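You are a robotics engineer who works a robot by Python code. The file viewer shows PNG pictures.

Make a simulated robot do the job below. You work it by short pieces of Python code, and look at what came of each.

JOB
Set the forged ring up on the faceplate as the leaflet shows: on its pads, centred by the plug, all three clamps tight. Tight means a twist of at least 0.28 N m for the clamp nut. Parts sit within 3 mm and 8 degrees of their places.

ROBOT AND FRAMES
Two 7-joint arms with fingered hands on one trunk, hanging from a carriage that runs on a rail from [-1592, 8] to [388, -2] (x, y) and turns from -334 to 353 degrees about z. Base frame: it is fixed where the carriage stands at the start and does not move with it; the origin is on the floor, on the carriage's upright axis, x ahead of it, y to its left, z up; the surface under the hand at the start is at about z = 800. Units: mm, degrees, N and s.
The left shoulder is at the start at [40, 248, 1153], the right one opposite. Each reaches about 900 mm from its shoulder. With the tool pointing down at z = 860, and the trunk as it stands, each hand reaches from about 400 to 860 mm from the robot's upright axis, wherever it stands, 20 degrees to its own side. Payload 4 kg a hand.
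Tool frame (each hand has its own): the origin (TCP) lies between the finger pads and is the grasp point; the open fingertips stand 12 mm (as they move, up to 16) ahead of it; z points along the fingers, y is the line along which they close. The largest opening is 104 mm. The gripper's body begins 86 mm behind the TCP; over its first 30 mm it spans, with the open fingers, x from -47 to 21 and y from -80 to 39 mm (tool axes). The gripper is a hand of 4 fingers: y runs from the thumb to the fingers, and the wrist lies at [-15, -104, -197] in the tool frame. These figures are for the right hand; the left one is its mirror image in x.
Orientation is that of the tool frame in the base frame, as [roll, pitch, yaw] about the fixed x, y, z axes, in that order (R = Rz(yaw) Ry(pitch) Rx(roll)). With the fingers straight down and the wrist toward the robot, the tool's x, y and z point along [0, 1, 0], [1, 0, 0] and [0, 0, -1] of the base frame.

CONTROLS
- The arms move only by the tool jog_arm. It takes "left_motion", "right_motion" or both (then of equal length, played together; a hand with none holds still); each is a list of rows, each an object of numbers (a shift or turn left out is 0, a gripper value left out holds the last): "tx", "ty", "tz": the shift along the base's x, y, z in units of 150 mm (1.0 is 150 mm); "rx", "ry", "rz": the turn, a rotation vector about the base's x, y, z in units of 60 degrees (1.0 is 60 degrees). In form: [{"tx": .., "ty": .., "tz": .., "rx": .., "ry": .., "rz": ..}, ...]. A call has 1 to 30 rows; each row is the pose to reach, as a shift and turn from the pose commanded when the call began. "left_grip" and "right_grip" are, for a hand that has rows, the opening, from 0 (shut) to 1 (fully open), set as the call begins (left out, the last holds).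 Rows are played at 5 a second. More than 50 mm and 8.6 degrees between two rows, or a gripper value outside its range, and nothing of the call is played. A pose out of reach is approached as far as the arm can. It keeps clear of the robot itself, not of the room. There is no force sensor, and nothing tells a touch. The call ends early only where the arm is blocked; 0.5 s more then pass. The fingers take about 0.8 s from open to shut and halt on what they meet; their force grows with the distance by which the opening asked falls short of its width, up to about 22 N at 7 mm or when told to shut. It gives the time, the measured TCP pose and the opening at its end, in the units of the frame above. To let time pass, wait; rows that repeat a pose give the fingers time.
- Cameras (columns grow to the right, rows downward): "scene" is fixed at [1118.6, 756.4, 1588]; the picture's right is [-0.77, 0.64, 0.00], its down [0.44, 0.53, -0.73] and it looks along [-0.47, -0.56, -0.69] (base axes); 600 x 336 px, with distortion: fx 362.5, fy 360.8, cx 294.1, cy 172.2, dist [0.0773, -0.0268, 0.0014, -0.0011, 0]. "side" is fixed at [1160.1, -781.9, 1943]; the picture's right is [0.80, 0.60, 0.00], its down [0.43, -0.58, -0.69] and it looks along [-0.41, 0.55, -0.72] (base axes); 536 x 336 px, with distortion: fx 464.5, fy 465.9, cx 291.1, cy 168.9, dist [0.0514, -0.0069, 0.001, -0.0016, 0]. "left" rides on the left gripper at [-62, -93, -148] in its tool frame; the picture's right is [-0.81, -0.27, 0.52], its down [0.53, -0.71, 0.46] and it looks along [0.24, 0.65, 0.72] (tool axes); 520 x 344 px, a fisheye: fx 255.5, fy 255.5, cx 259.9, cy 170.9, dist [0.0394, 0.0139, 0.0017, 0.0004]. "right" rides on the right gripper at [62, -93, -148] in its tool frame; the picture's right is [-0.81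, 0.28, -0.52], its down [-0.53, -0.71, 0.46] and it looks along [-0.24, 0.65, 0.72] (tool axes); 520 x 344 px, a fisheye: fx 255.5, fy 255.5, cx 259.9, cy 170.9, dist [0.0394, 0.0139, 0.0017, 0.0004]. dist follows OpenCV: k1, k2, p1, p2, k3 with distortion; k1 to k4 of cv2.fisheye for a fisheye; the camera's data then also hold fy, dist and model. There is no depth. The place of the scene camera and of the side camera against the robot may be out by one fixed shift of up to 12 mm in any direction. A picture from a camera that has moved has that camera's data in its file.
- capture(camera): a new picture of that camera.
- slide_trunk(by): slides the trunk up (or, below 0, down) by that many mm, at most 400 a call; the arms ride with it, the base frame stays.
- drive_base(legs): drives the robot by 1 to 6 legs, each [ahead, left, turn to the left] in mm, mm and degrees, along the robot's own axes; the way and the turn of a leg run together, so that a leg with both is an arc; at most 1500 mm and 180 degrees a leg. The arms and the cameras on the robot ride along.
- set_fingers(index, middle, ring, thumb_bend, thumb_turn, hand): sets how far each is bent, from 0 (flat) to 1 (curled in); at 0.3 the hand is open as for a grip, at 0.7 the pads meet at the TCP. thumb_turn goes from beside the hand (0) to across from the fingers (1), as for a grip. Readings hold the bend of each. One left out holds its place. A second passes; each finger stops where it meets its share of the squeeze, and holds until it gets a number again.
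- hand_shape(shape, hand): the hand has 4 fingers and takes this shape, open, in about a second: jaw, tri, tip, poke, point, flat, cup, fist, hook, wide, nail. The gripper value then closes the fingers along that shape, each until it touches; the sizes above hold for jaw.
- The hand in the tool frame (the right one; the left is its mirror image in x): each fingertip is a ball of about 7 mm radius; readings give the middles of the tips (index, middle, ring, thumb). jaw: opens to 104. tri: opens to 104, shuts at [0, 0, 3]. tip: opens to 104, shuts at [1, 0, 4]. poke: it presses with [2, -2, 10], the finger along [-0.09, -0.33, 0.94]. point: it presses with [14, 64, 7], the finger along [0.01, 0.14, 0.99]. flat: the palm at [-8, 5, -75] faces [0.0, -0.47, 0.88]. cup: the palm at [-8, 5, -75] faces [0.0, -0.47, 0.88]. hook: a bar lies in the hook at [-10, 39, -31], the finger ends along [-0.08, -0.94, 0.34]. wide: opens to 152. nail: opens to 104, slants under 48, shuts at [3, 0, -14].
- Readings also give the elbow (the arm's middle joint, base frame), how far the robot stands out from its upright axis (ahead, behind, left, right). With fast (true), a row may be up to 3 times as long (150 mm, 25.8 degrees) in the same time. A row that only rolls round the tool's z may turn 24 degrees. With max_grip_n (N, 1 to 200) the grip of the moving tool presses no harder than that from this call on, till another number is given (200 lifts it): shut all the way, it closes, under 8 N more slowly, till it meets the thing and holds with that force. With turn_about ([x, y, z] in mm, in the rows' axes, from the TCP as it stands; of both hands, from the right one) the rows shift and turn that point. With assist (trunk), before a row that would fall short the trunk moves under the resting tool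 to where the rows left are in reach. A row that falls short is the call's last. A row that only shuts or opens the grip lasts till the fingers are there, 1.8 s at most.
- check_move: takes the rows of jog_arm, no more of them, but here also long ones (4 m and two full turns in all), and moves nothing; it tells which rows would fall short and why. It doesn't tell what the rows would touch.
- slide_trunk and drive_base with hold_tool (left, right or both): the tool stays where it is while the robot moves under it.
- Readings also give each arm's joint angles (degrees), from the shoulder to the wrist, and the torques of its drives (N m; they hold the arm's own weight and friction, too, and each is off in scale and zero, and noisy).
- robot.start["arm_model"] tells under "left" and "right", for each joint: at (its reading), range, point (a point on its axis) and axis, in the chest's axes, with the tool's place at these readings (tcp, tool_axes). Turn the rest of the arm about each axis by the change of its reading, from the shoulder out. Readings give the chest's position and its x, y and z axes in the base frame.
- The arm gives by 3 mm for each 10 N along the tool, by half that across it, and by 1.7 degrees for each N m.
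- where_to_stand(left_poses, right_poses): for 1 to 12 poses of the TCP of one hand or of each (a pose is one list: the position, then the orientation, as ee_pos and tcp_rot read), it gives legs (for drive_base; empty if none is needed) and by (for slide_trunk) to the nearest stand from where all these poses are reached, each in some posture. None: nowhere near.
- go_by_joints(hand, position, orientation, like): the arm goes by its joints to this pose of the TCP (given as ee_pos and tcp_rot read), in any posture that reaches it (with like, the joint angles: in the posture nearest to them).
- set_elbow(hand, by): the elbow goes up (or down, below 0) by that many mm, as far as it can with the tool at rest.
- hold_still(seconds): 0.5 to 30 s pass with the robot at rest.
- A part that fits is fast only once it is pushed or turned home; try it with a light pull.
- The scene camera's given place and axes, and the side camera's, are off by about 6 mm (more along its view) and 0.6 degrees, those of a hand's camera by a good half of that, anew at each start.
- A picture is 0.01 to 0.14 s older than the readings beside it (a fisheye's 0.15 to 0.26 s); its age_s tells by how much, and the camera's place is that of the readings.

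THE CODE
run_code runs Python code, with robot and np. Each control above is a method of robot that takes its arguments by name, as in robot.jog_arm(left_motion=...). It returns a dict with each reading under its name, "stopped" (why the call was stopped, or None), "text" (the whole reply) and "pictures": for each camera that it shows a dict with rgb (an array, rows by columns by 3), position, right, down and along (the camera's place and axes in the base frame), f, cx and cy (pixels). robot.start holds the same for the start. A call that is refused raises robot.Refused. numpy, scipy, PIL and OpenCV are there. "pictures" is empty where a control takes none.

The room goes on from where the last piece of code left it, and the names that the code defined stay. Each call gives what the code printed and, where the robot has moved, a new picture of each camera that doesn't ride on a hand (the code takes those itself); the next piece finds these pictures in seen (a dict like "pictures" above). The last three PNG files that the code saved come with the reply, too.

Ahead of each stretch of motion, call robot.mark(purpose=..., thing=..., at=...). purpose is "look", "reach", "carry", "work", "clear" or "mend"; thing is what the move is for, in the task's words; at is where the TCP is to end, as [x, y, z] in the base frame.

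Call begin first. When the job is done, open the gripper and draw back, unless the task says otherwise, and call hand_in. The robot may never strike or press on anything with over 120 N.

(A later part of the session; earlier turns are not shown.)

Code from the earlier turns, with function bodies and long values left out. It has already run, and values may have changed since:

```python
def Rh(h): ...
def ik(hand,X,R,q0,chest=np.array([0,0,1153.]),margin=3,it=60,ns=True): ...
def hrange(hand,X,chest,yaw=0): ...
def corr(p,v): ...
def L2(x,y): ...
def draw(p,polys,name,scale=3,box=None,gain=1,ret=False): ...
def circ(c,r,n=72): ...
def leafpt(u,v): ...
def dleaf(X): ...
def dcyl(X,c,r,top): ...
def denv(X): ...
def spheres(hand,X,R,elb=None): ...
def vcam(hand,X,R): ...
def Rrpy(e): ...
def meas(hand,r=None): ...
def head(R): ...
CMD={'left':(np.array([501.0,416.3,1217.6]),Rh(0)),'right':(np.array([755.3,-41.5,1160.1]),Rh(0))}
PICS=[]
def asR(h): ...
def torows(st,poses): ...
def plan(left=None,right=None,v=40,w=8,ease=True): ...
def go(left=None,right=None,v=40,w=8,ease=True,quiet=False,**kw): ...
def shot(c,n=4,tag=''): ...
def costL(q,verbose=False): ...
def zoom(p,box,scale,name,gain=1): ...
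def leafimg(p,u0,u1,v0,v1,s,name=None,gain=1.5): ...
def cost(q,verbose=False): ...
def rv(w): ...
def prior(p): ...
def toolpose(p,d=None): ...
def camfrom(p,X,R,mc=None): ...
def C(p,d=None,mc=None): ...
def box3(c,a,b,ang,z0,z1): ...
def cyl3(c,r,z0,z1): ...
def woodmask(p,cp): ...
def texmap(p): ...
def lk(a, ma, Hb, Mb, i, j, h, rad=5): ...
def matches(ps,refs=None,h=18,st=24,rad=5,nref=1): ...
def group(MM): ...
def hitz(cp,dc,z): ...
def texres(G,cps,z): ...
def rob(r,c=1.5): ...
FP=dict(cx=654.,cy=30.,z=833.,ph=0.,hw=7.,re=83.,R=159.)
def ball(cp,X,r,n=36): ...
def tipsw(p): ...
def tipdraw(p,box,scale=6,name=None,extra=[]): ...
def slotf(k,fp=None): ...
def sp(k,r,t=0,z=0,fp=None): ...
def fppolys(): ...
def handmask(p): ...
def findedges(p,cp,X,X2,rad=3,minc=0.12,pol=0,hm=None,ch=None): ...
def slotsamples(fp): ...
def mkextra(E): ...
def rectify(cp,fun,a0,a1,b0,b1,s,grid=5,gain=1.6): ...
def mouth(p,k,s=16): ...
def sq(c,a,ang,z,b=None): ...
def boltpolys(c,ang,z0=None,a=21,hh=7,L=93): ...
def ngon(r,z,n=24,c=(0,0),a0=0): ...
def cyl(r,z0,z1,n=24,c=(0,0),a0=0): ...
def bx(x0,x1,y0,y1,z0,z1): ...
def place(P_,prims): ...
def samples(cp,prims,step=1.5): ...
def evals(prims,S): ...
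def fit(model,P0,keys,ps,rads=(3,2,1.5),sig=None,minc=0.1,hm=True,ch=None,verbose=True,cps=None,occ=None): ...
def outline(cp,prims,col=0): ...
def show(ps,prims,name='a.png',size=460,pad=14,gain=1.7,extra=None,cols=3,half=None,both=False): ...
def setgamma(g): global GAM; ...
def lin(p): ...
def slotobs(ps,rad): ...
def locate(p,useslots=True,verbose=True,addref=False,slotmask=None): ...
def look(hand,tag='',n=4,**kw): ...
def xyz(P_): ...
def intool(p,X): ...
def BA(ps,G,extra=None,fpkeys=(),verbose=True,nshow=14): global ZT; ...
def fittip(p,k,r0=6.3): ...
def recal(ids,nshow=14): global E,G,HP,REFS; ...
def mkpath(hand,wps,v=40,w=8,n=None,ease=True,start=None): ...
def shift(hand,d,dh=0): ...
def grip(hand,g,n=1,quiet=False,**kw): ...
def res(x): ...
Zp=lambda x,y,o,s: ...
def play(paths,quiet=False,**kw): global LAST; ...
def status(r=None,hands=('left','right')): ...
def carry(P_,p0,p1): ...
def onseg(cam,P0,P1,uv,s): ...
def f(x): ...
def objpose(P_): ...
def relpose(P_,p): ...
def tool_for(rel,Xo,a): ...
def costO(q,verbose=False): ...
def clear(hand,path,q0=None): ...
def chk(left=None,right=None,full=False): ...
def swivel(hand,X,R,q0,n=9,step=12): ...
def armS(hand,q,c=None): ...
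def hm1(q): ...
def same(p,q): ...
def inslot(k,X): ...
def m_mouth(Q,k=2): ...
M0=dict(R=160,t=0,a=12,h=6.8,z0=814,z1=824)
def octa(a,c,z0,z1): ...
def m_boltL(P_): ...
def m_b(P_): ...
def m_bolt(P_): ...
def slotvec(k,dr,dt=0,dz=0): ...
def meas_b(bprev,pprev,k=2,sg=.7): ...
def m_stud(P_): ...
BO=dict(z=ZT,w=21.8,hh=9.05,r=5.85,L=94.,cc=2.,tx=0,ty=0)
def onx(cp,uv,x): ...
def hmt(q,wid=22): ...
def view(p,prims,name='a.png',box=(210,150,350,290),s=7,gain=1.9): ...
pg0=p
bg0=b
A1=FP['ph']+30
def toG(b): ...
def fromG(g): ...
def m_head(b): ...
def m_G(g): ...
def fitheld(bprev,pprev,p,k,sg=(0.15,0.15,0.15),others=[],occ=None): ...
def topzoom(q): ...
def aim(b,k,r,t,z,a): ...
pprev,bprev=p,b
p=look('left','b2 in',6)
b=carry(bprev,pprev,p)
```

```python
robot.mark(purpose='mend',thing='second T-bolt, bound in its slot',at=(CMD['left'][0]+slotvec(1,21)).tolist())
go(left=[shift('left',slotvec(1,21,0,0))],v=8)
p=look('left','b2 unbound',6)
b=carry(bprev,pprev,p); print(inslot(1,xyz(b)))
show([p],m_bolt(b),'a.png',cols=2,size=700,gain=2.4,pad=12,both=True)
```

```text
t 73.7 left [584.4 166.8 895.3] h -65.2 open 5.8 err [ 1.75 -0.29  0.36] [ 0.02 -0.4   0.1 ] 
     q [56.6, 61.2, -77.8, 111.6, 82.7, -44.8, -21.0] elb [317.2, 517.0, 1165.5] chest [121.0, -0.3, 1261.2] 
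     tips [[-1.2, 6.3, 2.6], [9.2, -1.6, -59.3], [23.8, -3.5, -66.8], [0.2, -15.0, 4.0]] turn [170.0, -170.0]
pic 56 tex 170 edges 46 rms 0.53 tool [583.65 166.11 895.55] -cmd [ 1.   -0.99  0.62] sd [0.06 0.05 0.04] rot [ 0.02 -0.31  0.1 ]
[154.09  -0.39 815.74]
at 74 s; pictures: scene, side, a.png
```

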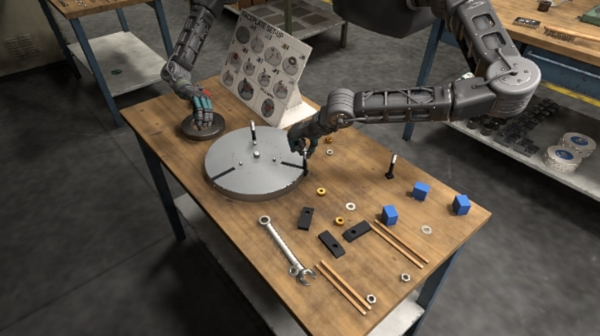

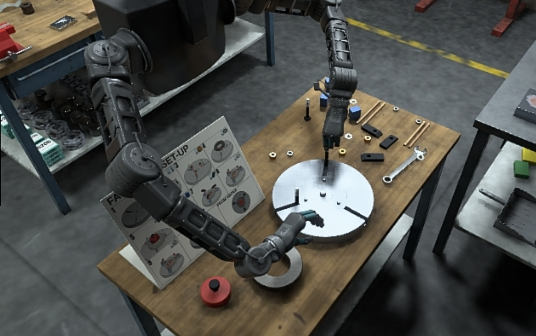

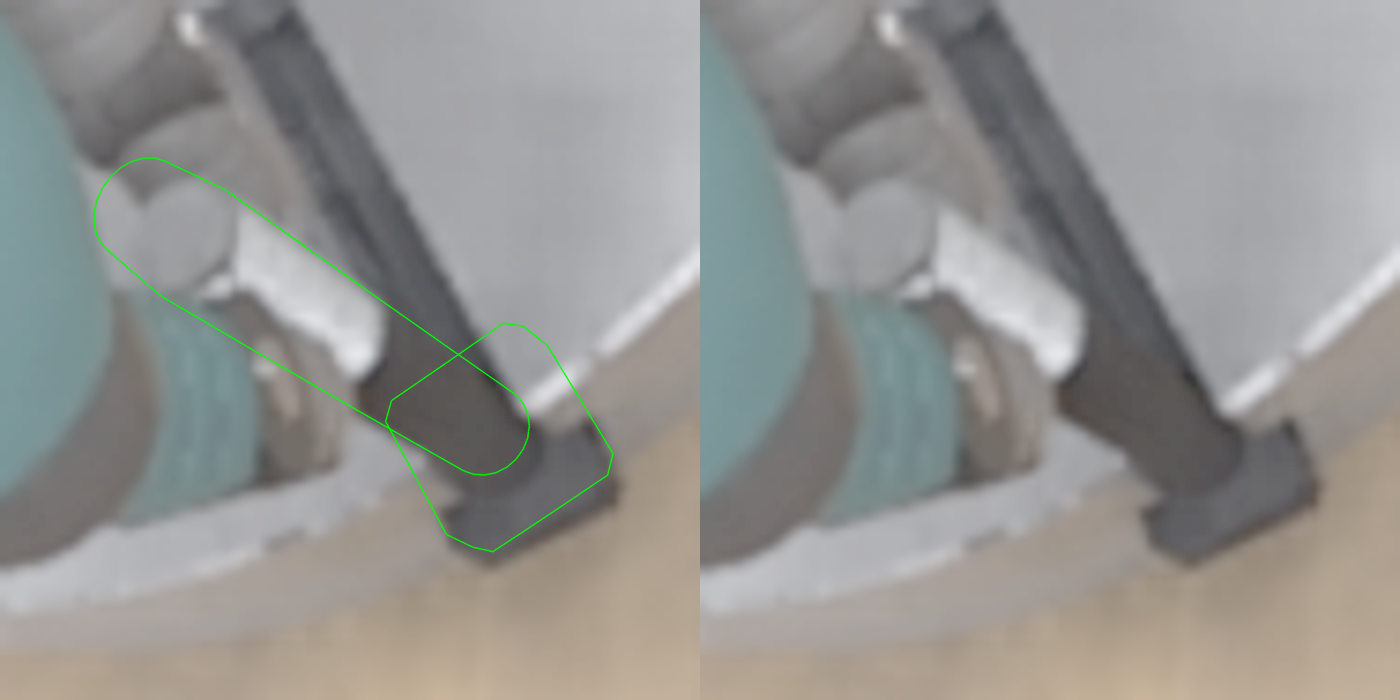

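```python
def m_top(b): return place(b,[(ngon(b.get('rt',4.6),b['L'],16),'loop')])
tp=fit(m_top,dict(bg0,rt=4.7),['L','rt'],[pg0],hm=False,minc=0.03,rads=(2,1.5))
def m_rear(b):  # b's local +y is outward for slot 1
    a=b['w']/2; c=b['cc']
    return place(b,[(np.array([[-a,6,9],[-a,a-c,9],[-a,a-c,0]])[:2],'line'),(np.array([[-a+c,a,0],[a-c,a,0],[a,a-c,0],[a,4,0]]),'line')])+m_top(b)
b0=dict(b,**dict(zip('xyz',sp(1,157.5,0,814.1))),L=tp['L'],rt=tp['rt'],tx=0,ty=0,a=A1)
bs=fit(m_rear,b0,['x','y','a','tx','ty'],[p],hm=False,minc=0.03,rads=(4,3,2,1.5))
Xo,Ro=objpose(bs); print(inslot(1,Xo),inslot(1,Xo+Ro[:,2]*94),intool(p,Xo+Ro[:,2]*94),inslot(1,tipsw(p)[[0,3]].mean(0)))
show([p],m_rear(bs),'a.png',cols=2,size=700,gain=2.4,pad=12,both=True)
```

```text
L=93.97(0.30) rt=4.86(0.16) n [11] rms 0.85
x=581.12(0.47) y=168.89(0.25) a=23.92(2.29) tx=0.10(0.19) ty=-1.39(0.32) n [29] rms 0.78
[156.73  -1.26 814.1 ] [157.71   0.81 908.07] [ -3.55  -4.41 -12.44] [157.43  -1.88 892.27]
at 74 s; pictures: a.png
```

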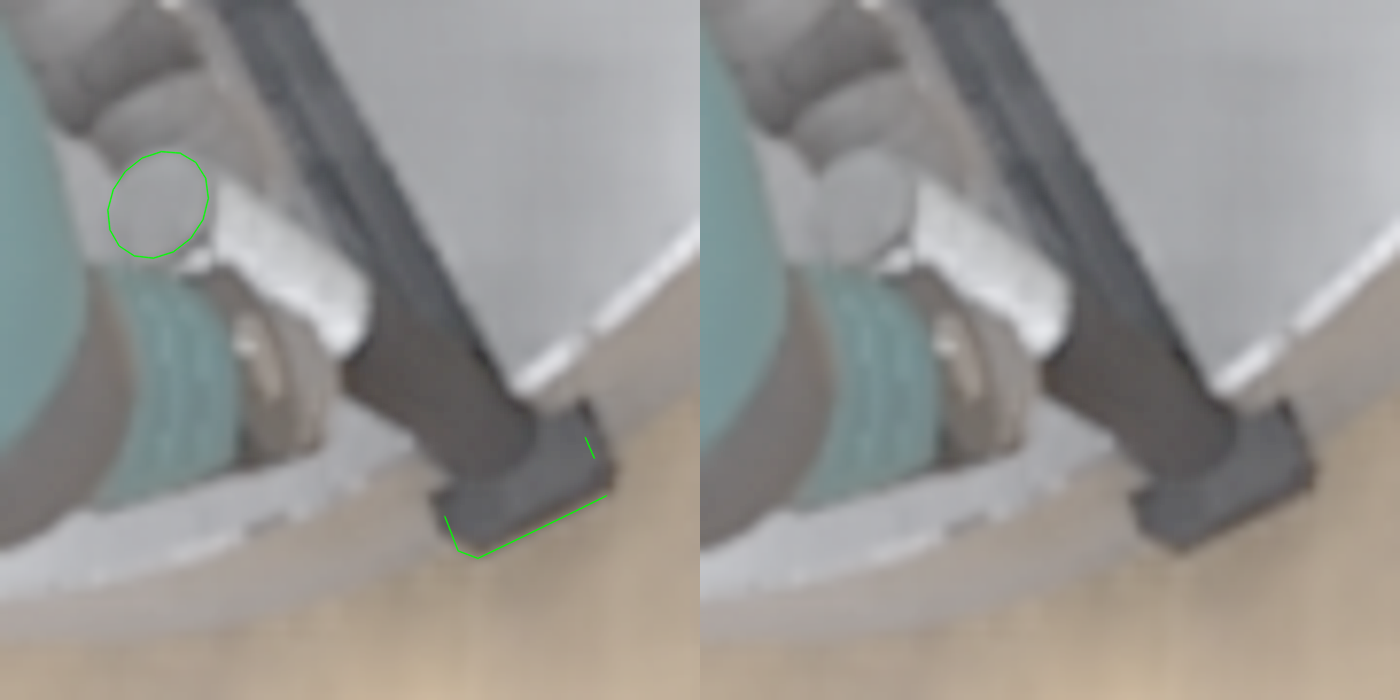

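```python
Xs=sp(1,156.7,0,896.5)
Xt,Rt=toolpose(p); off=Xt-CMD['left'][0]
Rg=Rh(A1-90)
grip('left',0.24,1,quiet=True)
go(left=[(Xs-Rg@[-1.0,0,0]+[0,0,-2],Rg)],v=4,w=3)
p=look('left','b2 regrip',6)
b0=dict(b0,**dict(zip('xyz',sp(1,156.7,0,814.0))))
bs=fit(m_rear,b0,['x','y','a','tx','ty'],[p],hm=False,minc=0.03,rads=(3,2,1.5))
Xo,Ro=objpose(bs); print(inslot(1,Xo),inslot(1,Xo+Ro[:,2]*94),intool(p,Xo+Ro[:,2]*94),intool(p,Xo+Ro[:,2]*77))
show([p],m_rear(bs),'a.png',cols=2,size=700,gain=2.4,pad=12,both=True)
```

```text
t 76.2 left [581.9 168.4 895.1] h -60.2 open 24.0 err [ 0.99 -0.34  0.6 ] [-0.14  0.04  0.08] 
     q [55.8, 62.5, -78.1, 114.5, 75.0, -43.0, -11.3] elb [307.8, 520.2, 1167.0] chest [120.8, -0.3, 1261.2] 
     tips [[-0.5, 18.3, 4.6], [9.0, -4.1, -46.8], [25.0, -6.4, -54.3], [-0.1, -20.8, 2.4]] turn [170.0, -160.0]
pic 57 tex 168 edges 48 rms 0.68 tool [580.9  167.35 894.41] -cmd [-0.01 -1.4  -0.09] sd [0.07 0.06 0.04] rot [ 0.02  0.13 -0.26]
x=580.59(0.49) y=168.57(0.23) a=23.39(2.21) tx=0.07(0.19) ty=-0.43(0.34) n [24] rms 0.70
[156.71  -0.64 814.  ] [156.95   0.03 908.  ] [ -0.36  -1.48 -13.59] [-0.21 -1.41  3.41]
at 76 s; pictures: scene, side, a.png
```

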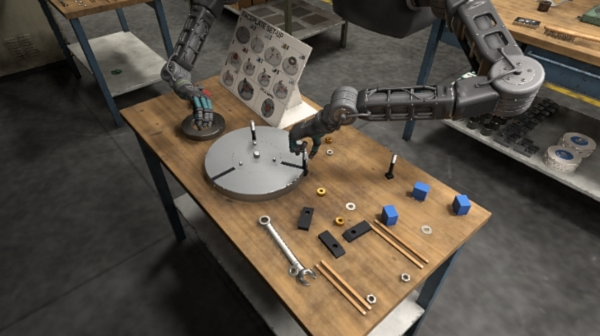

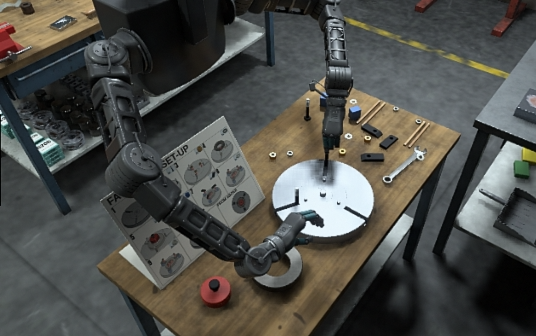

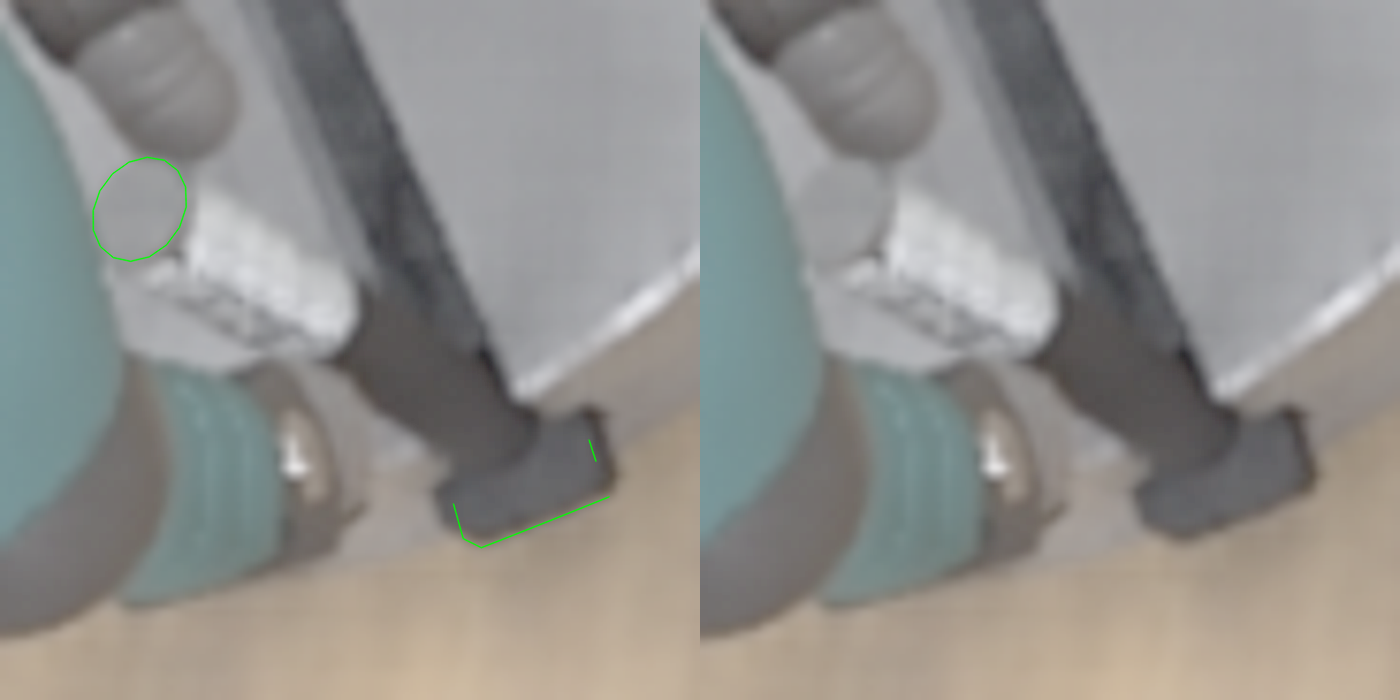

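```python
grip('left',0.0,2,max_grip_n=7,quiet=True)
grip('left',0.0,1,max_grip_n=12)
PC=np.array([-1,-0.5,3.2])
def pinchpose(Xp,R): return (Xp-R@PC,R)
X,R=CMD['left']; Xp0=X+R@PC; v1=slotf(1)[2]
R1=rv([0,0,5])@R; R2=rv(v1*17)@R1
robot.mark(purpose='work',thing='second T-bolt along its slot',at=(X+slotvec(1,-69)).tolist())
go(left=[pinchpose(Xp0+slotvec(1,0,0,0.3),R1),pinchpose(Xp0+slotvec(1,-4,0,0.3),R2)],v=4,w=3.5)
p=look('left','b2 pitched',6)
print(inslot(1,tipsw(p)[[0,3]].mean(0)))
b1_=dict(b0,**dict(zip('xyz',sp(1,150,0,814.2))))
show([p],m_bolt(b1_),'a.png',cols=2,size=700,gain=2.4,pad=12,both=True)
```

```text
t 79.2 left [581.5 168.6 895. ] h -60.2 open 6.0 err [ 0.59 -0.14  0.5 ] [-0.09 -0.05  0.08] 
     q [55.7, 62.6, -78.1, 114.7, 74.8, -42.8, -11.2] elb [308.0, 521.1, 1165.7] chest [121.0, -0.3, 1261.2] 
     tips [[-3.0, 8.9, 4.0], [7.7, -1.7, -58.7], [24.4, -4.4, -65.5], [-1.1, -12.0, 3.3]] turn [170.0, -160.0]
t 81.3 left [582.8 169.  894.9] h -55.2 open 5.1 err [0.39 2.8  0.12] [ 0.51  0.03 -0.11] 
     q [48.0, 69.4, -77.3, 116.5, 81.2, -20.1, -18.4] elb [271.8, 538.9, 1166.4] chest [121.0, 0.2, 1261.2] 
     tips [[-5.1, 8.9, 4.9], [7.7, -1.7, -58.7], [24.4, -4.4, -65.5], [-1.3, -10.9, 3.2]] turn [0.0, 0.0]
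pic 58 tex 126 edges 51 rms 0.49 tool [582.08 168.1  895.33] -cmd [-0.32  1.9   0.55] sd [0.05 0.07 0.05] rot [ 0.51  0.02 -0.06]
[155.09   1.55 891.23]
at 81 s; pictures: scene, side, a.png
```

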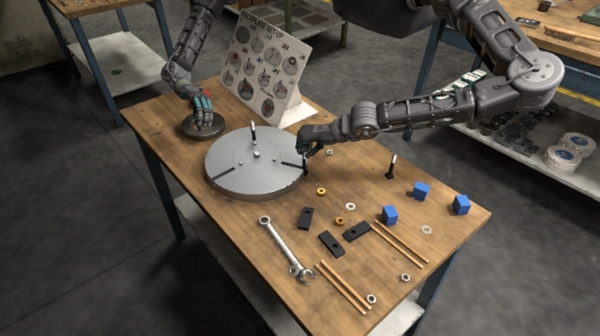

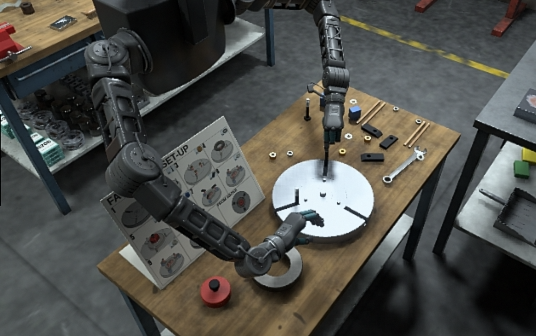

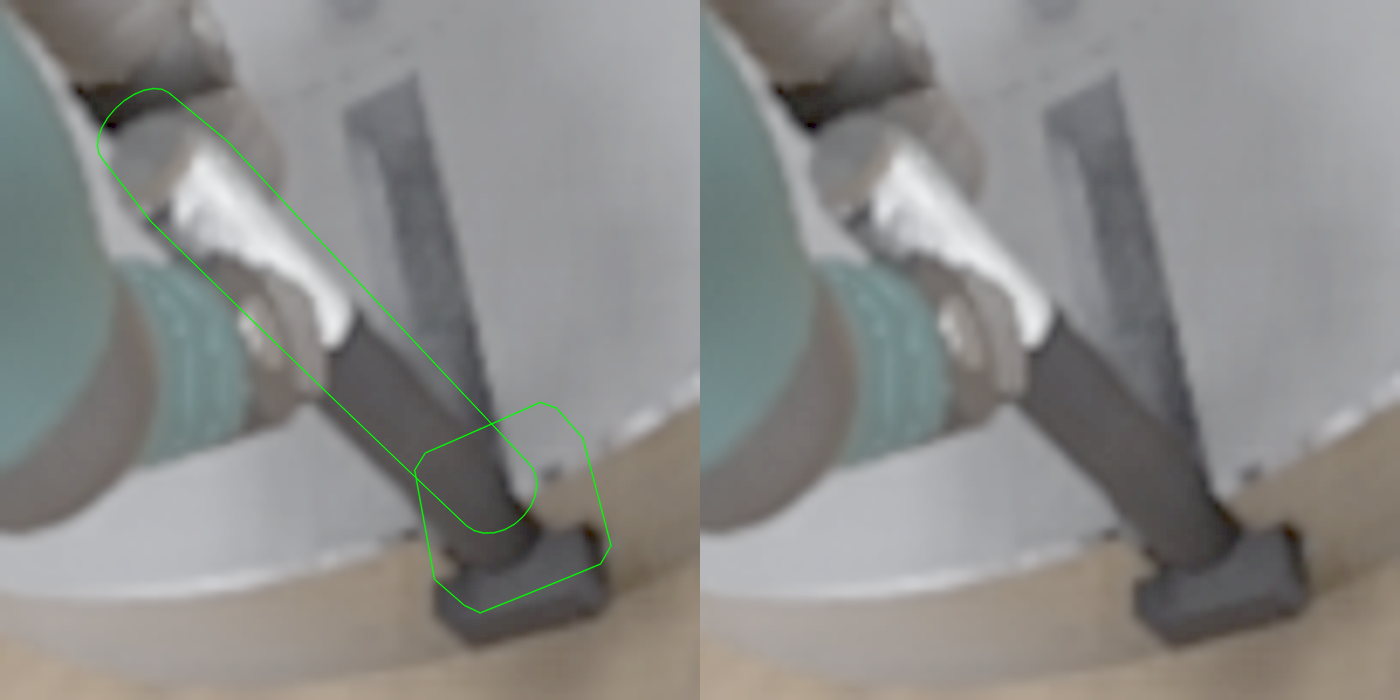

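```python
def boltin(p,k,r0,show_=True,rads=(4,3,2,1.5)):
    b0=dict(BO,**dict(zip('xyz',sp(k,r0,0,814.1))),L=94,rt=4.8,a=FP['ph']+120*k-90)
    bs=fit(m_rear,b0,['x','y','a','tx','ty'],[p],hm=False,minc=0.03,rads=rads)
    Xo,Ro=objpose(bs); print('base',inslot(k,Xo),'top',inslot(k,Xo+Ro[:,2]*94),'yaw',round(bs['a']-b0['a'],1),'pinch',inslot(k,tipsw(p)[[0,3]].mean(0)),'stud in tool',intool(p,Xo+Ro[:,2]*77))
    if show_: show([p],m_rear(bs),'a.png',cols=2,size=700,gain=2.4,pad=12,both=True)
    return bs
boltin(p,1,156.7,False)
go(left=[shift('left',slotvec(1,4,0,0))],v=2)
p=look('left','b2 eased',6); bs=boltin(p,1,155)
```

```text
x=580.98(0.46) y=168.49(0.22) a=23.31(2.21) tx=-0.09(0.19) ty=-1.73(0.31) n [27] rms 0.74
base [156.44  -0.94 814.1 ] top [157.98   1.45 908.06] yaw -6.4 pinch [155.09   1.55 891.23] stud in tool [-2.45 -3.49  3.47]
t 82.6 left [580.3 168.7 894.5] h -55.1 open 6.9 err [-0.12 -0.97 -0.28] [ 0.34 -0.08 -0.01] 
     q [47.8, 69.8, -77.4, 116.6, 82.0, -19.8, -19.2] elb [267.5, 542.7, 1170.9] chest [121.1, -0.1, 1261.2] 
     tips [[-3.8, 10.1, 4.8], [7.7, -1.7, -58.7], [24.4, -4.4, -65.5], [-2.6, -11.3, 1.8]] turn [0.0, 0.0]
pic 59 tex 128 edges 53 rms 0.52 tool [580.47 169.77 894.9 ] -cmd [0.04 0.1  0.12] sd [0.06 0.06 0.05] rot [ 0.38  0.02 -0.04]
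x=580.95(0.57) y=168.69(0.25) a=22.34(2.31) tx=1.14(0.24) ty=-1.47(0.40) n [25] rms 0.80
base [156.63  -1.01 814.1 ] top [156.2    2.02 908.05] yaw -7.4 pinch [157.17   2.1  891.63] stud in tool [-2.63  0.14  4.11]
at 83 s; pictures: scene, side, a.png
```

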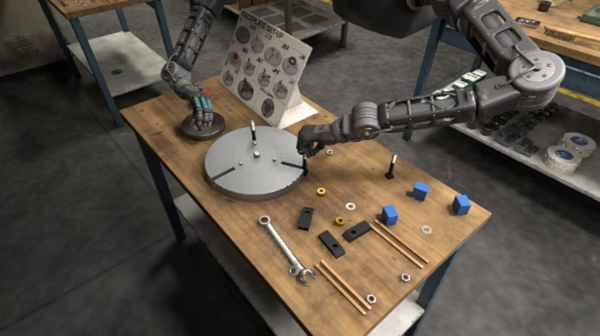

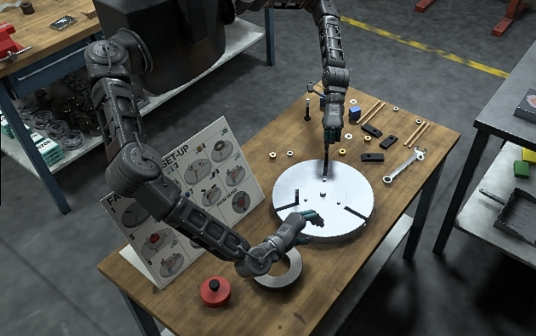

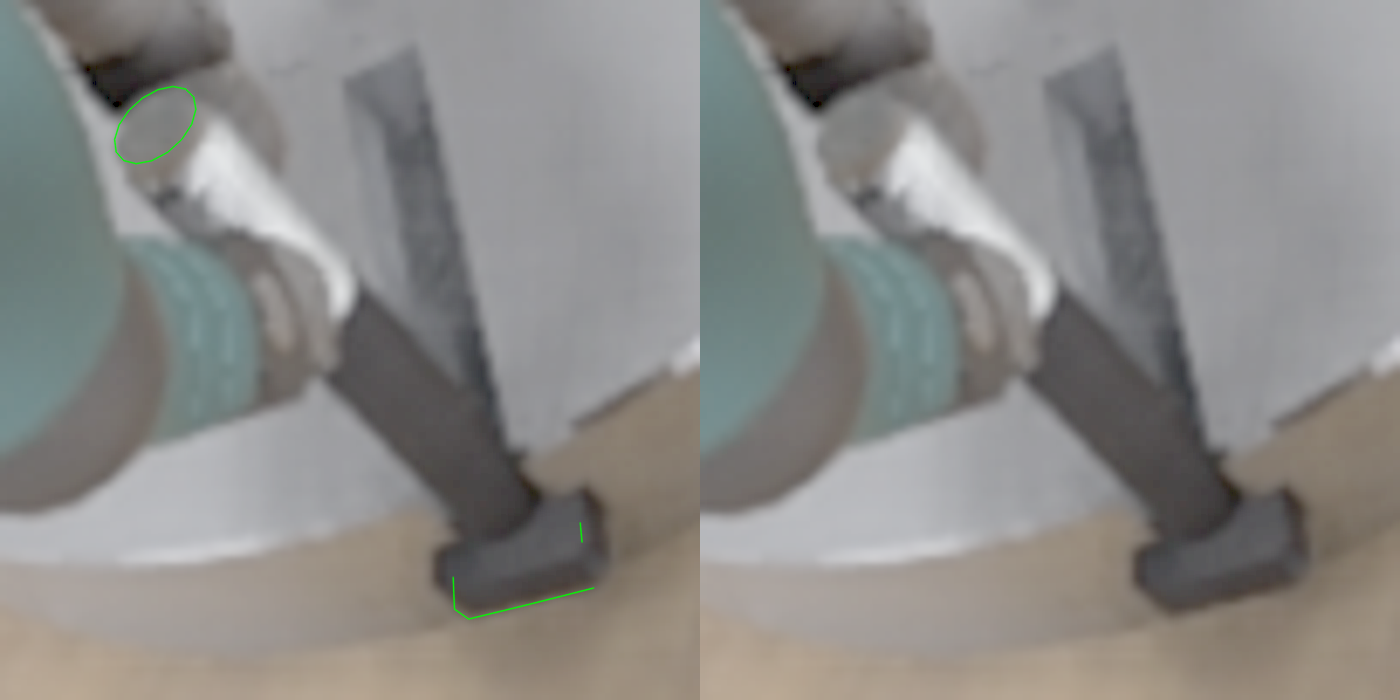

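```python
X,R=CMD['left']; Xp=X+R@np.array([-3,-0.5,3.2])
Rn=rv([0,0,14])@R
go(left=[(Xp+slotvec(1,0,-2.6,-0.2)-Rn@np.array([-3,-0.5,3.2]),Rn)],v=2,w=4)
p=look('left','b2 twisted',6); bs=boltin(p,1,156)
```

```text
t 84.7 left [580.5 170.  894.5] h -41.4 open 5.5 err [-1.6  -1.45 -0.08] [ 0.05  0.27 -0.41] 
     q [37.1, 69.7, -68.4, 122.2, 39.1, -23.4, 26.9] elb [254.4, 542.3, 1159.2] chest [120.8, -1.0, 1262.1] 
     tips [[-1.5, 9.1, 3.7], [7.9, -3.3, -57.6], [24.4, -4.4, -65.5], [-3.0, -12.7, 2.7]] turn [0.0, -130.0]
pic 60 tex 96 edges 80 rms 0.54 tool [581.09 170.5  894.4 ] -cmd [-1.01 -0.95 -0.18] sd [0.08 0.07 0.06] rot [ 0.14  0.26 -0.38]
x=581.00(0.45) y=166.74(0.29) a=32.81(2.23) tx=-1.42(0.22) ty=-0.87(0.35) n [25] rms 0.70
base [154.91  -0.09 814.1 ] top [157.65  -0.   908.06] yaw 3.1 pinch [158.16   0.45 890.88] stud in tool [-2.13 -0.69  3.34]
at 85 s; pictures: scene, side, a.png
```

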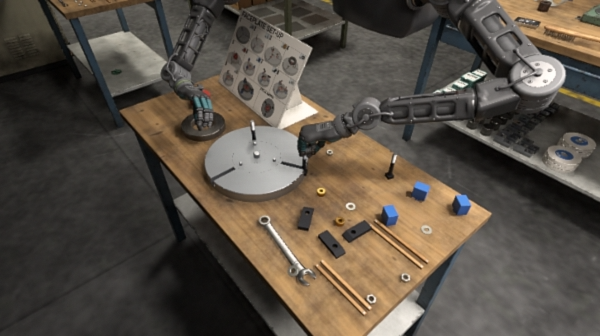

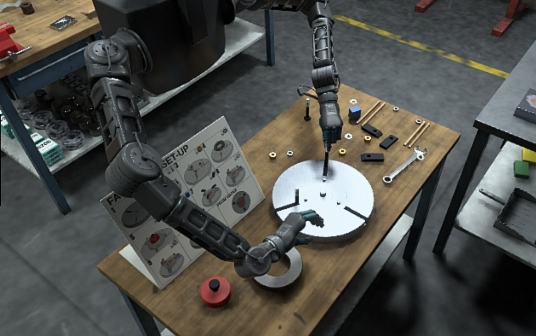

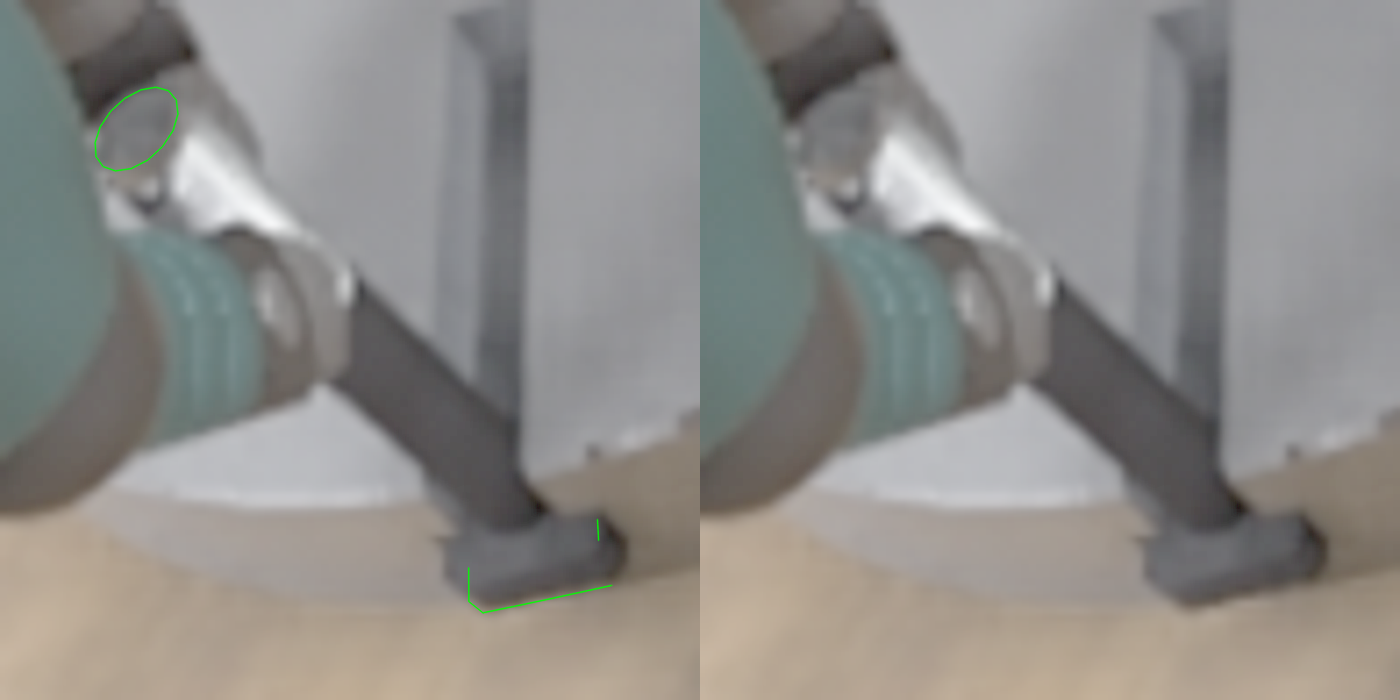

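```python
def pmove(k,dr,dt=0,dz=0,dh=0,pc=(-2,-1,3.2)):
    X,R=CMD['left']; pc=np.array(pc); Rn=rv([0,0,dh])@R
    return (X+R@pc+slotvec(k,dr,dt,dz)-Rn@pc,Rn)
go(left=[pmove(1,-4,-0.2,0,-3)],v=2)
p=look('left','b2 adv',6); bs=boltin(p,1,152)
```

```text
t 86.0 left [582.2 168.7 893.4] h -43.9 open 5.4 err [-2.14  0.7  -1.18] [0.14 0.06 0.2 ] 
     q [40.3, 69.5, -71.2, 121.0, 45.0, -22.0, 20.8] elb [259.5, 542.2, 1160.5] chest [120.8, -0.8, 1262.1] 
     tips [[-1.5, 9.1, 3.7], [7.9, -3.3, -57.6], [24.4, -4.4, -65.5], [-1.9, -11.7, 3.5]] turn [0.0, -150.0]
pic 61 tex 94 edges 81 rms 0.57 tool [582.53 168.08 894.66] -cmd [-1.81  0.09  0.08] sd [0.08 0.07 0.06] rot [0.22 0.23 0.15]
x=581.03(0.47) y=166.77(0.29) a=30.19(2.38) tx=0.15(0.27) ty=0.58(0.37) n [22] rms 0.65
base [154.92  -0.13 814.1 ] top [154.23  -0.83 908.09] yaw 0.5 pinch [155.04  -0.29 890.89] stud in tool [-1.5  -0.51  3.61]
at 86 s; pictures: scene, side, a.png
```

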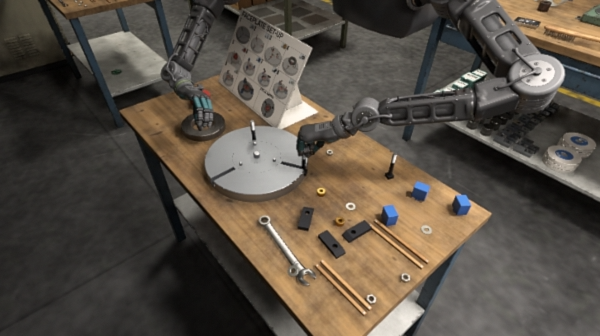

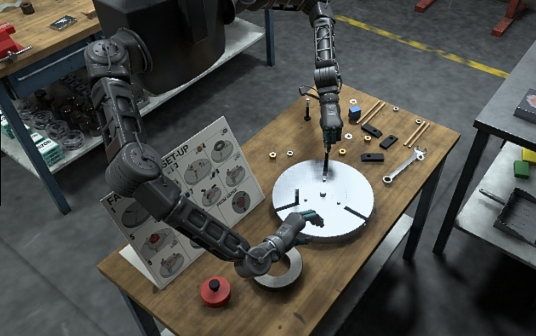

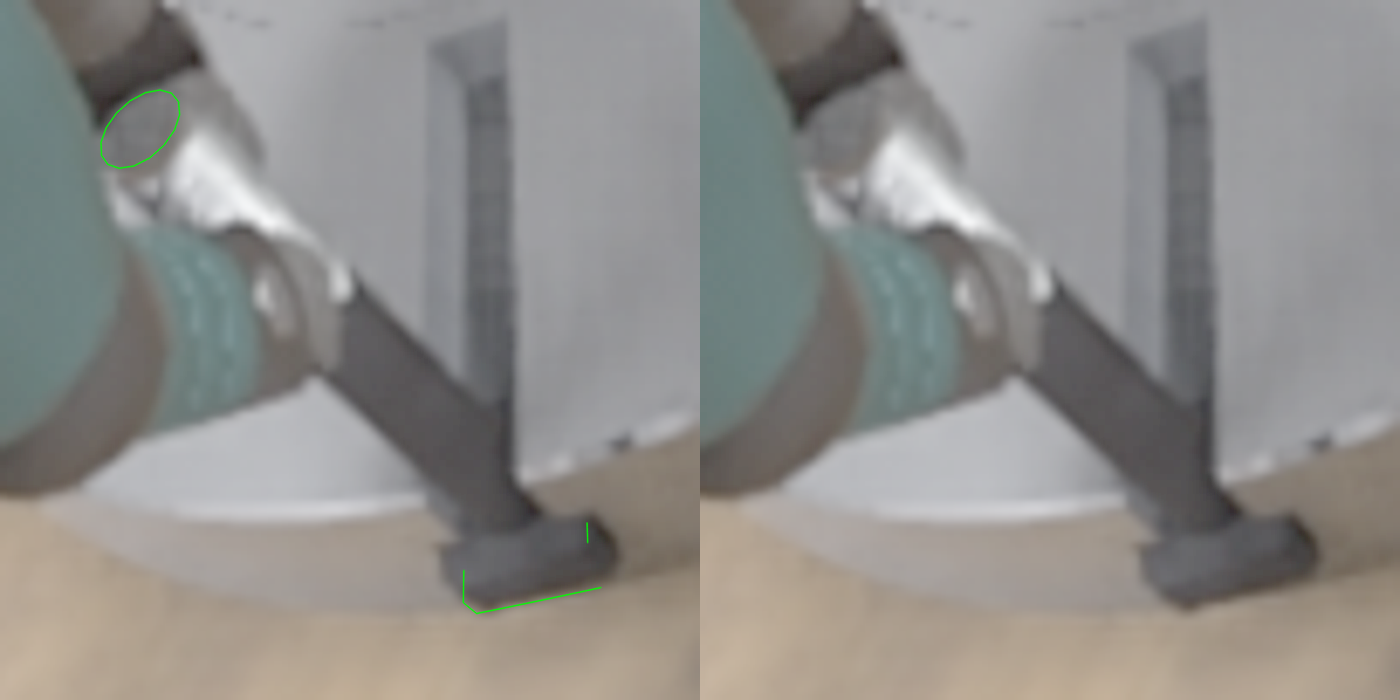

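```python
go(left=[pmove(1,-1.5,0,0.7,0)],v=1)
p=look('left','b2 adv',6); bs=boltin(p,1,153)
```

```text
t 87.4 left [576.6 162.9 892.8] h -44.0 open 3.6 err [-8.48 -3.79 -2.48] [-0.08  0.55 -0.11] 
     q [39.8, 69.1, -71.0, 121.4, 44.4, -22.2, 21.5] elb [259.5, 537.7, 1155.7] chest [119.7, 0.3, 1261.9] 
     tips [[-4.4, -2.6, 0.1], [7.9, -3.3, -57.6], [24.4, -4.4, -65.5], [3.1, -7.3, 0.7]] turn [0.0, -110.0]
pic 62 tex 96 edges 74 rms 0.67 tool [577.26 161.83 893.36] -cmd [-7.82 -4.87 -1.92] sd [0.08 0.07 0.06] rot [-0.17  0.57  0.  ]
x=584.18(0.52) y=162.71(0.29) a=27.24(2.39) tx=-1.28(0.28) ty=-1.05(0.40) n [18] rms 0.59
base [149.83  -0.85 814.1 ] top [152.51  -0.4  908.06] yaw -2.5 pinch [156.76   7.54 891.58] stud in tool [5.79 1.42 2.61]
at 87 s; pictures: scene, side, a.png
```

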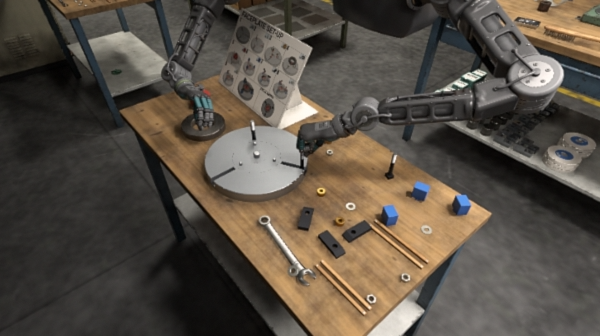

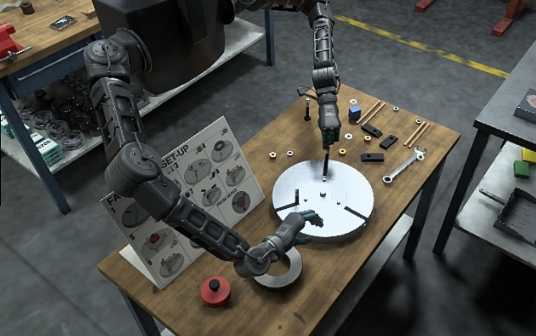

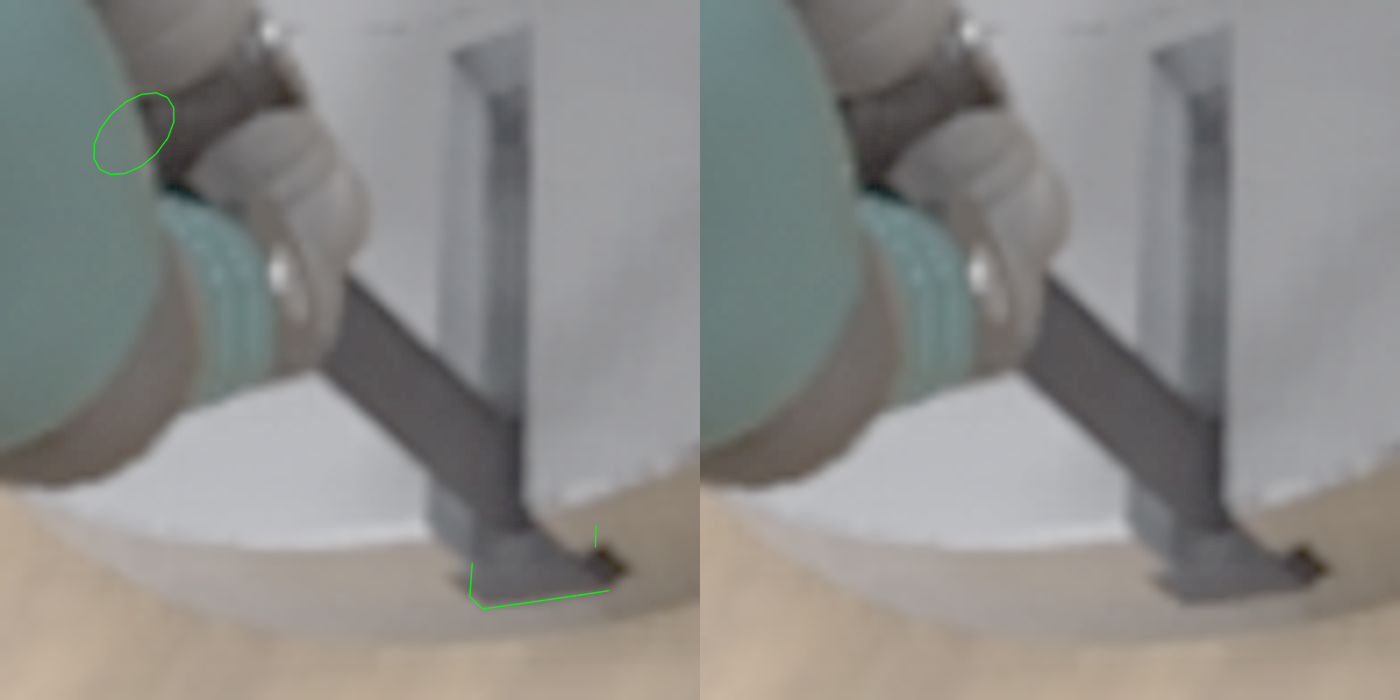

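```python
grip('left',0.5,3)
p=look('left','b2 released',6); bs=boltin(p,1,150)
```

```text
t 88.9 left [584.7 165.7 894.9] h -43.9 open 52.5 err [-0.38 -0.99 -0.38] [-0.    0.06  0.1 ] 
     q [40.1, 69.1, -71.0, 121.0, 44.6, -22.1, 21.2] elb [261.6, 541.4, 1160.0] chest [120.6, -0.1, 1261.4] 
     tips [[0.1, 33.0, 4.2], [8.2, -3.4, -47.7], [25.1, -6.8, -55.3], [0.0, -34.4, 3.2]] turn [0.0, -110.0]
pic 63 tex 87 edges 75 rms 0.55 tool [583.58 165.56 895.26] -cmd [-1.5  -1.13 -0.02] sd [0.08 0.07 0.06] rot [0.05 0.06 0.19]
x=584.17(0.43) y=163.00(0.25) a=25.61(2.35) tx=0.11(0.20) ty=-0.76(0.31) n [29] rms 0.64
base [150.09  -0.99 814.1 ] top [150.55   0.19 908.09] yaw -4.1 pinch [152.21  -1.81 891.52] stud in tool [-2.14  0.3   4.51]
at 89 s; pictures: scene, side, a.png
```

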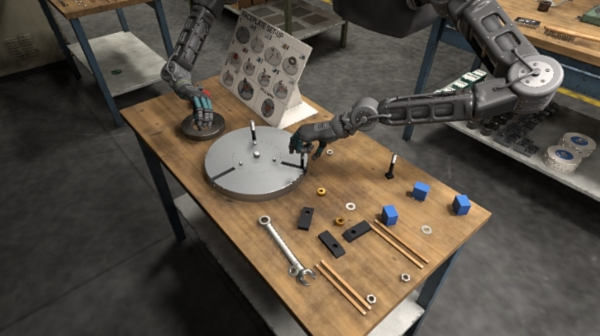

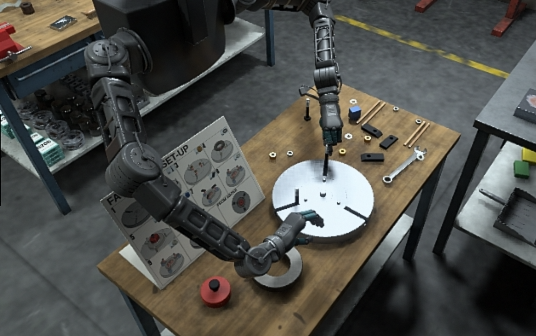

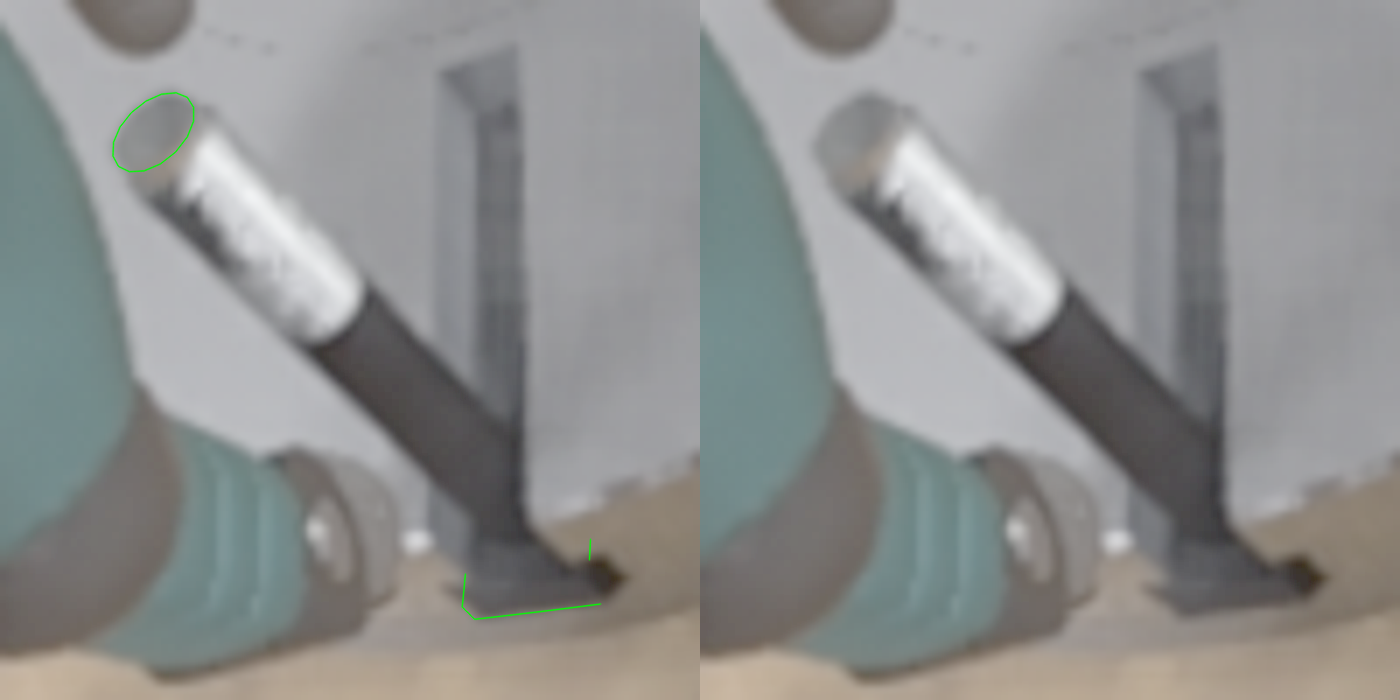

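```python
cp0=camfrom(PICS[47],np.zeros(3),np.eye(3))
print('thumb IP',onx(cp0,Zp(482,660,(210,150),7),-8),'MCP',onx(cp0,Zp(270,740,(210,150),7),-6))
def seg(a,b,ra,rb,n=5): return [np.r_[np.array(a)+(np.array(b)-np.array(a))*t,ra+(rb-ra)*t] for t in np.linspace(0,1,n)]
def handmodel(op,shape='tip'):
    y=op/2+7.5; S=[]
    S+=seg((0,-y,3),(0,-y-8,-15),7,9)[2:]+seg((0,-y-8,-15),(-2,-28-y*0.45,-48),9,12)+seg((-2,-28-y*0.45,-48),(-5,-35,-85),13,18)
    xs=(0,) if shape=='tip' else (-6,11,28)
    for x in xs: S+=seg((x,y,4),(x,y+8,-8),7,8)+seg((x,y+8,-8),(x,22+y*.65,-28),8,9)+seg((x,22+y*.65,-28),(x,28,-65),9,10)
    if shape=='tip':
        for x,dz in ((9,0),(25,-6)): S+=seg((x,-3.5,-48+dz),(x,0,-28+dz),7,8)+seg((x,0,-28+dz),(x,22,-24+dz),8,9)+seg((x,22,-24+dz),(x,28,-65),9,10)
    for x in (-8,8,25): S+=seg((x,25,-76),(x,-30,-106),10,10,8)
    return np.array(S)
def Rhpr(h,pitch=0,roll=0): return Rh(h)@rv([-pitch,0,0])@rv([0,roll,0])
def evalpush(k,h,pitch,roll,op,zt=841.5):
    R=Rhpr(h,pitch,roll); S=handmodel(op); T=np.array([0,-op/2-7.5,3]); out=[]
    for r in np.linspace(150,88,12):
        X=sp(k,r+13,0,zt)-R@T; W=S[:,:3]@R.T+X; c=sp(k,r,0,0)
        d1=dcyl(W,c,6,908)-S[:,3]; d2=W[:,2]-836-S[:,3]
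        d3=np.min([dcyl(W,sp(j,60),5,846) for j in range(3)]+[dcyl(W,sp(0,0),10,852),dcyl(W,sp(2,88),6,908)],0)-S[:,3]
        out.append((d1.min(),d2.min(),d3.min()))
    return np.min(out,0)
print(Rhpr(0,10)[:,2],Rhpr(0,0,10)[:,2])
for h in (-45,-35):
  for pitch in (6,12):
    for roll in (-12,0,12):
        print(h,pitch,roll,evalpush(1,h,pitch,roll,52),evalpush(1,h,pitch,roll,65))
```

```text
thumb IP [ -8.   -27.43 -14.98] MCP [ -6.   -42.67 -51.87]
[ 0.17 -0.   -0.98] [ 0.    0.17 -0.98]
-45 6 -12 [4.23 4.53 5.51] [3.44 5.84 9.16]
-45 6 0 [3.79 4.51 5.7 ] [-0.97  5.87  9.35]
-45 6 12 [-1.    4.53  5.9 ] [3.23 5.84 9.54]
-45 12 -12 [5.04 5.28 7.79] [ 5.04  5.28 12.11]
-45 12 0 [0.89 5.47 7.95] [ 4.64  5.47 12.26]
-45 12 12 [-6.74  5.28  8.12] [-0.49  5.28 12.43]
-35 6 -12 [ 4.23  4.53 16.47] [ 4.13  5.84 22.09]
-35 6 0 [ 3.22  4.51 16.65] [-1.64  5.87 22.28]
-35 6 12 [ 0.21  4.53 16.83] [ 1.39  5.84 22.46]
-35 12 -12 [ 5.01  5.28 17.45] [ 5.01  5.28 23.49]
-35 12 0 [ 3.14  5.47 17.62] [ 4.4   5.47 23.66]
-35 12 12 [-5.21  5.28 17.79] [ 0.71  5.28 23.83]
at 89 s; pictures: none, as the robot has not moved
```

```python
Rp=Rhpr(-41,13,-9); TH=np.array([0,-34.4,3.2]); OFF=np.array([-1.0,-0.8,0])
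def thumbat(k,r,z=841.5,t=0): return (sp(k,r,t,z)-Rp@TH-OFF,Rp)
lw=[thumbat(1,169,865),thumbat(1,167)]
S=handmodel(52)
print([round(float((dcyl(S[:,:3]@R.T+X,sp(1,150),6,908)-S[:,3]).min()),1) for X,R in plan(left=lw,v=10,w=4)['left']])
robot.mark(purpose='work',thing='second T-bolt along its slot',at=thumbat(1,100)[0].tolist())
go(left=lw+[thumbat(1,156)+(3,)],v=10,w=4)
p=look('left','b2 thumb push',6); print(inslot(1,tipsw(p)[3]))
b0=dict(BO,**dict(zip('xyz',sp(1,144,0,814.1))),L=94,rt=4.8,a=FP['ph']+30)
view(p,m_bolt(b0),box=(220,160,360,300))
```

```text
[6.1, 4.5, 8.0, 9.3, 9.1, 8.7, 8.5, 8.5, 8.5]
t 91.6 left [605.4 147.5 853.4] h -41.1 open 52.6 err [-1.07  0.21  1.08] [ 0.23 -0.14 -0.07] 
     q [44.3, 60.8, -76.0, 109.6, 59.2, -22.3, 12.2] elb [296.3, 515.7, 1136.1] chest [120.5, -0.1, 1261.4] 
     tips [[0.1, 33.0, 4.2], [8.2, -3.4, -47.7], [25.1, -6.8, -55.3], [0.0, -34.4, 3.2]] turn [0.0, -160.0]
pic 64 tex 77 edges 69 rms 0.53 tool [605.07 147.73 852.25] -cmd [-1.4   0.44 -0.06] sd [0.07 0.06 0.05] rot [ 0.26 -0.04 -0.09]
[157.33  -0.35 841.52]
at 92 s; pictures: scene, side, a.png
```

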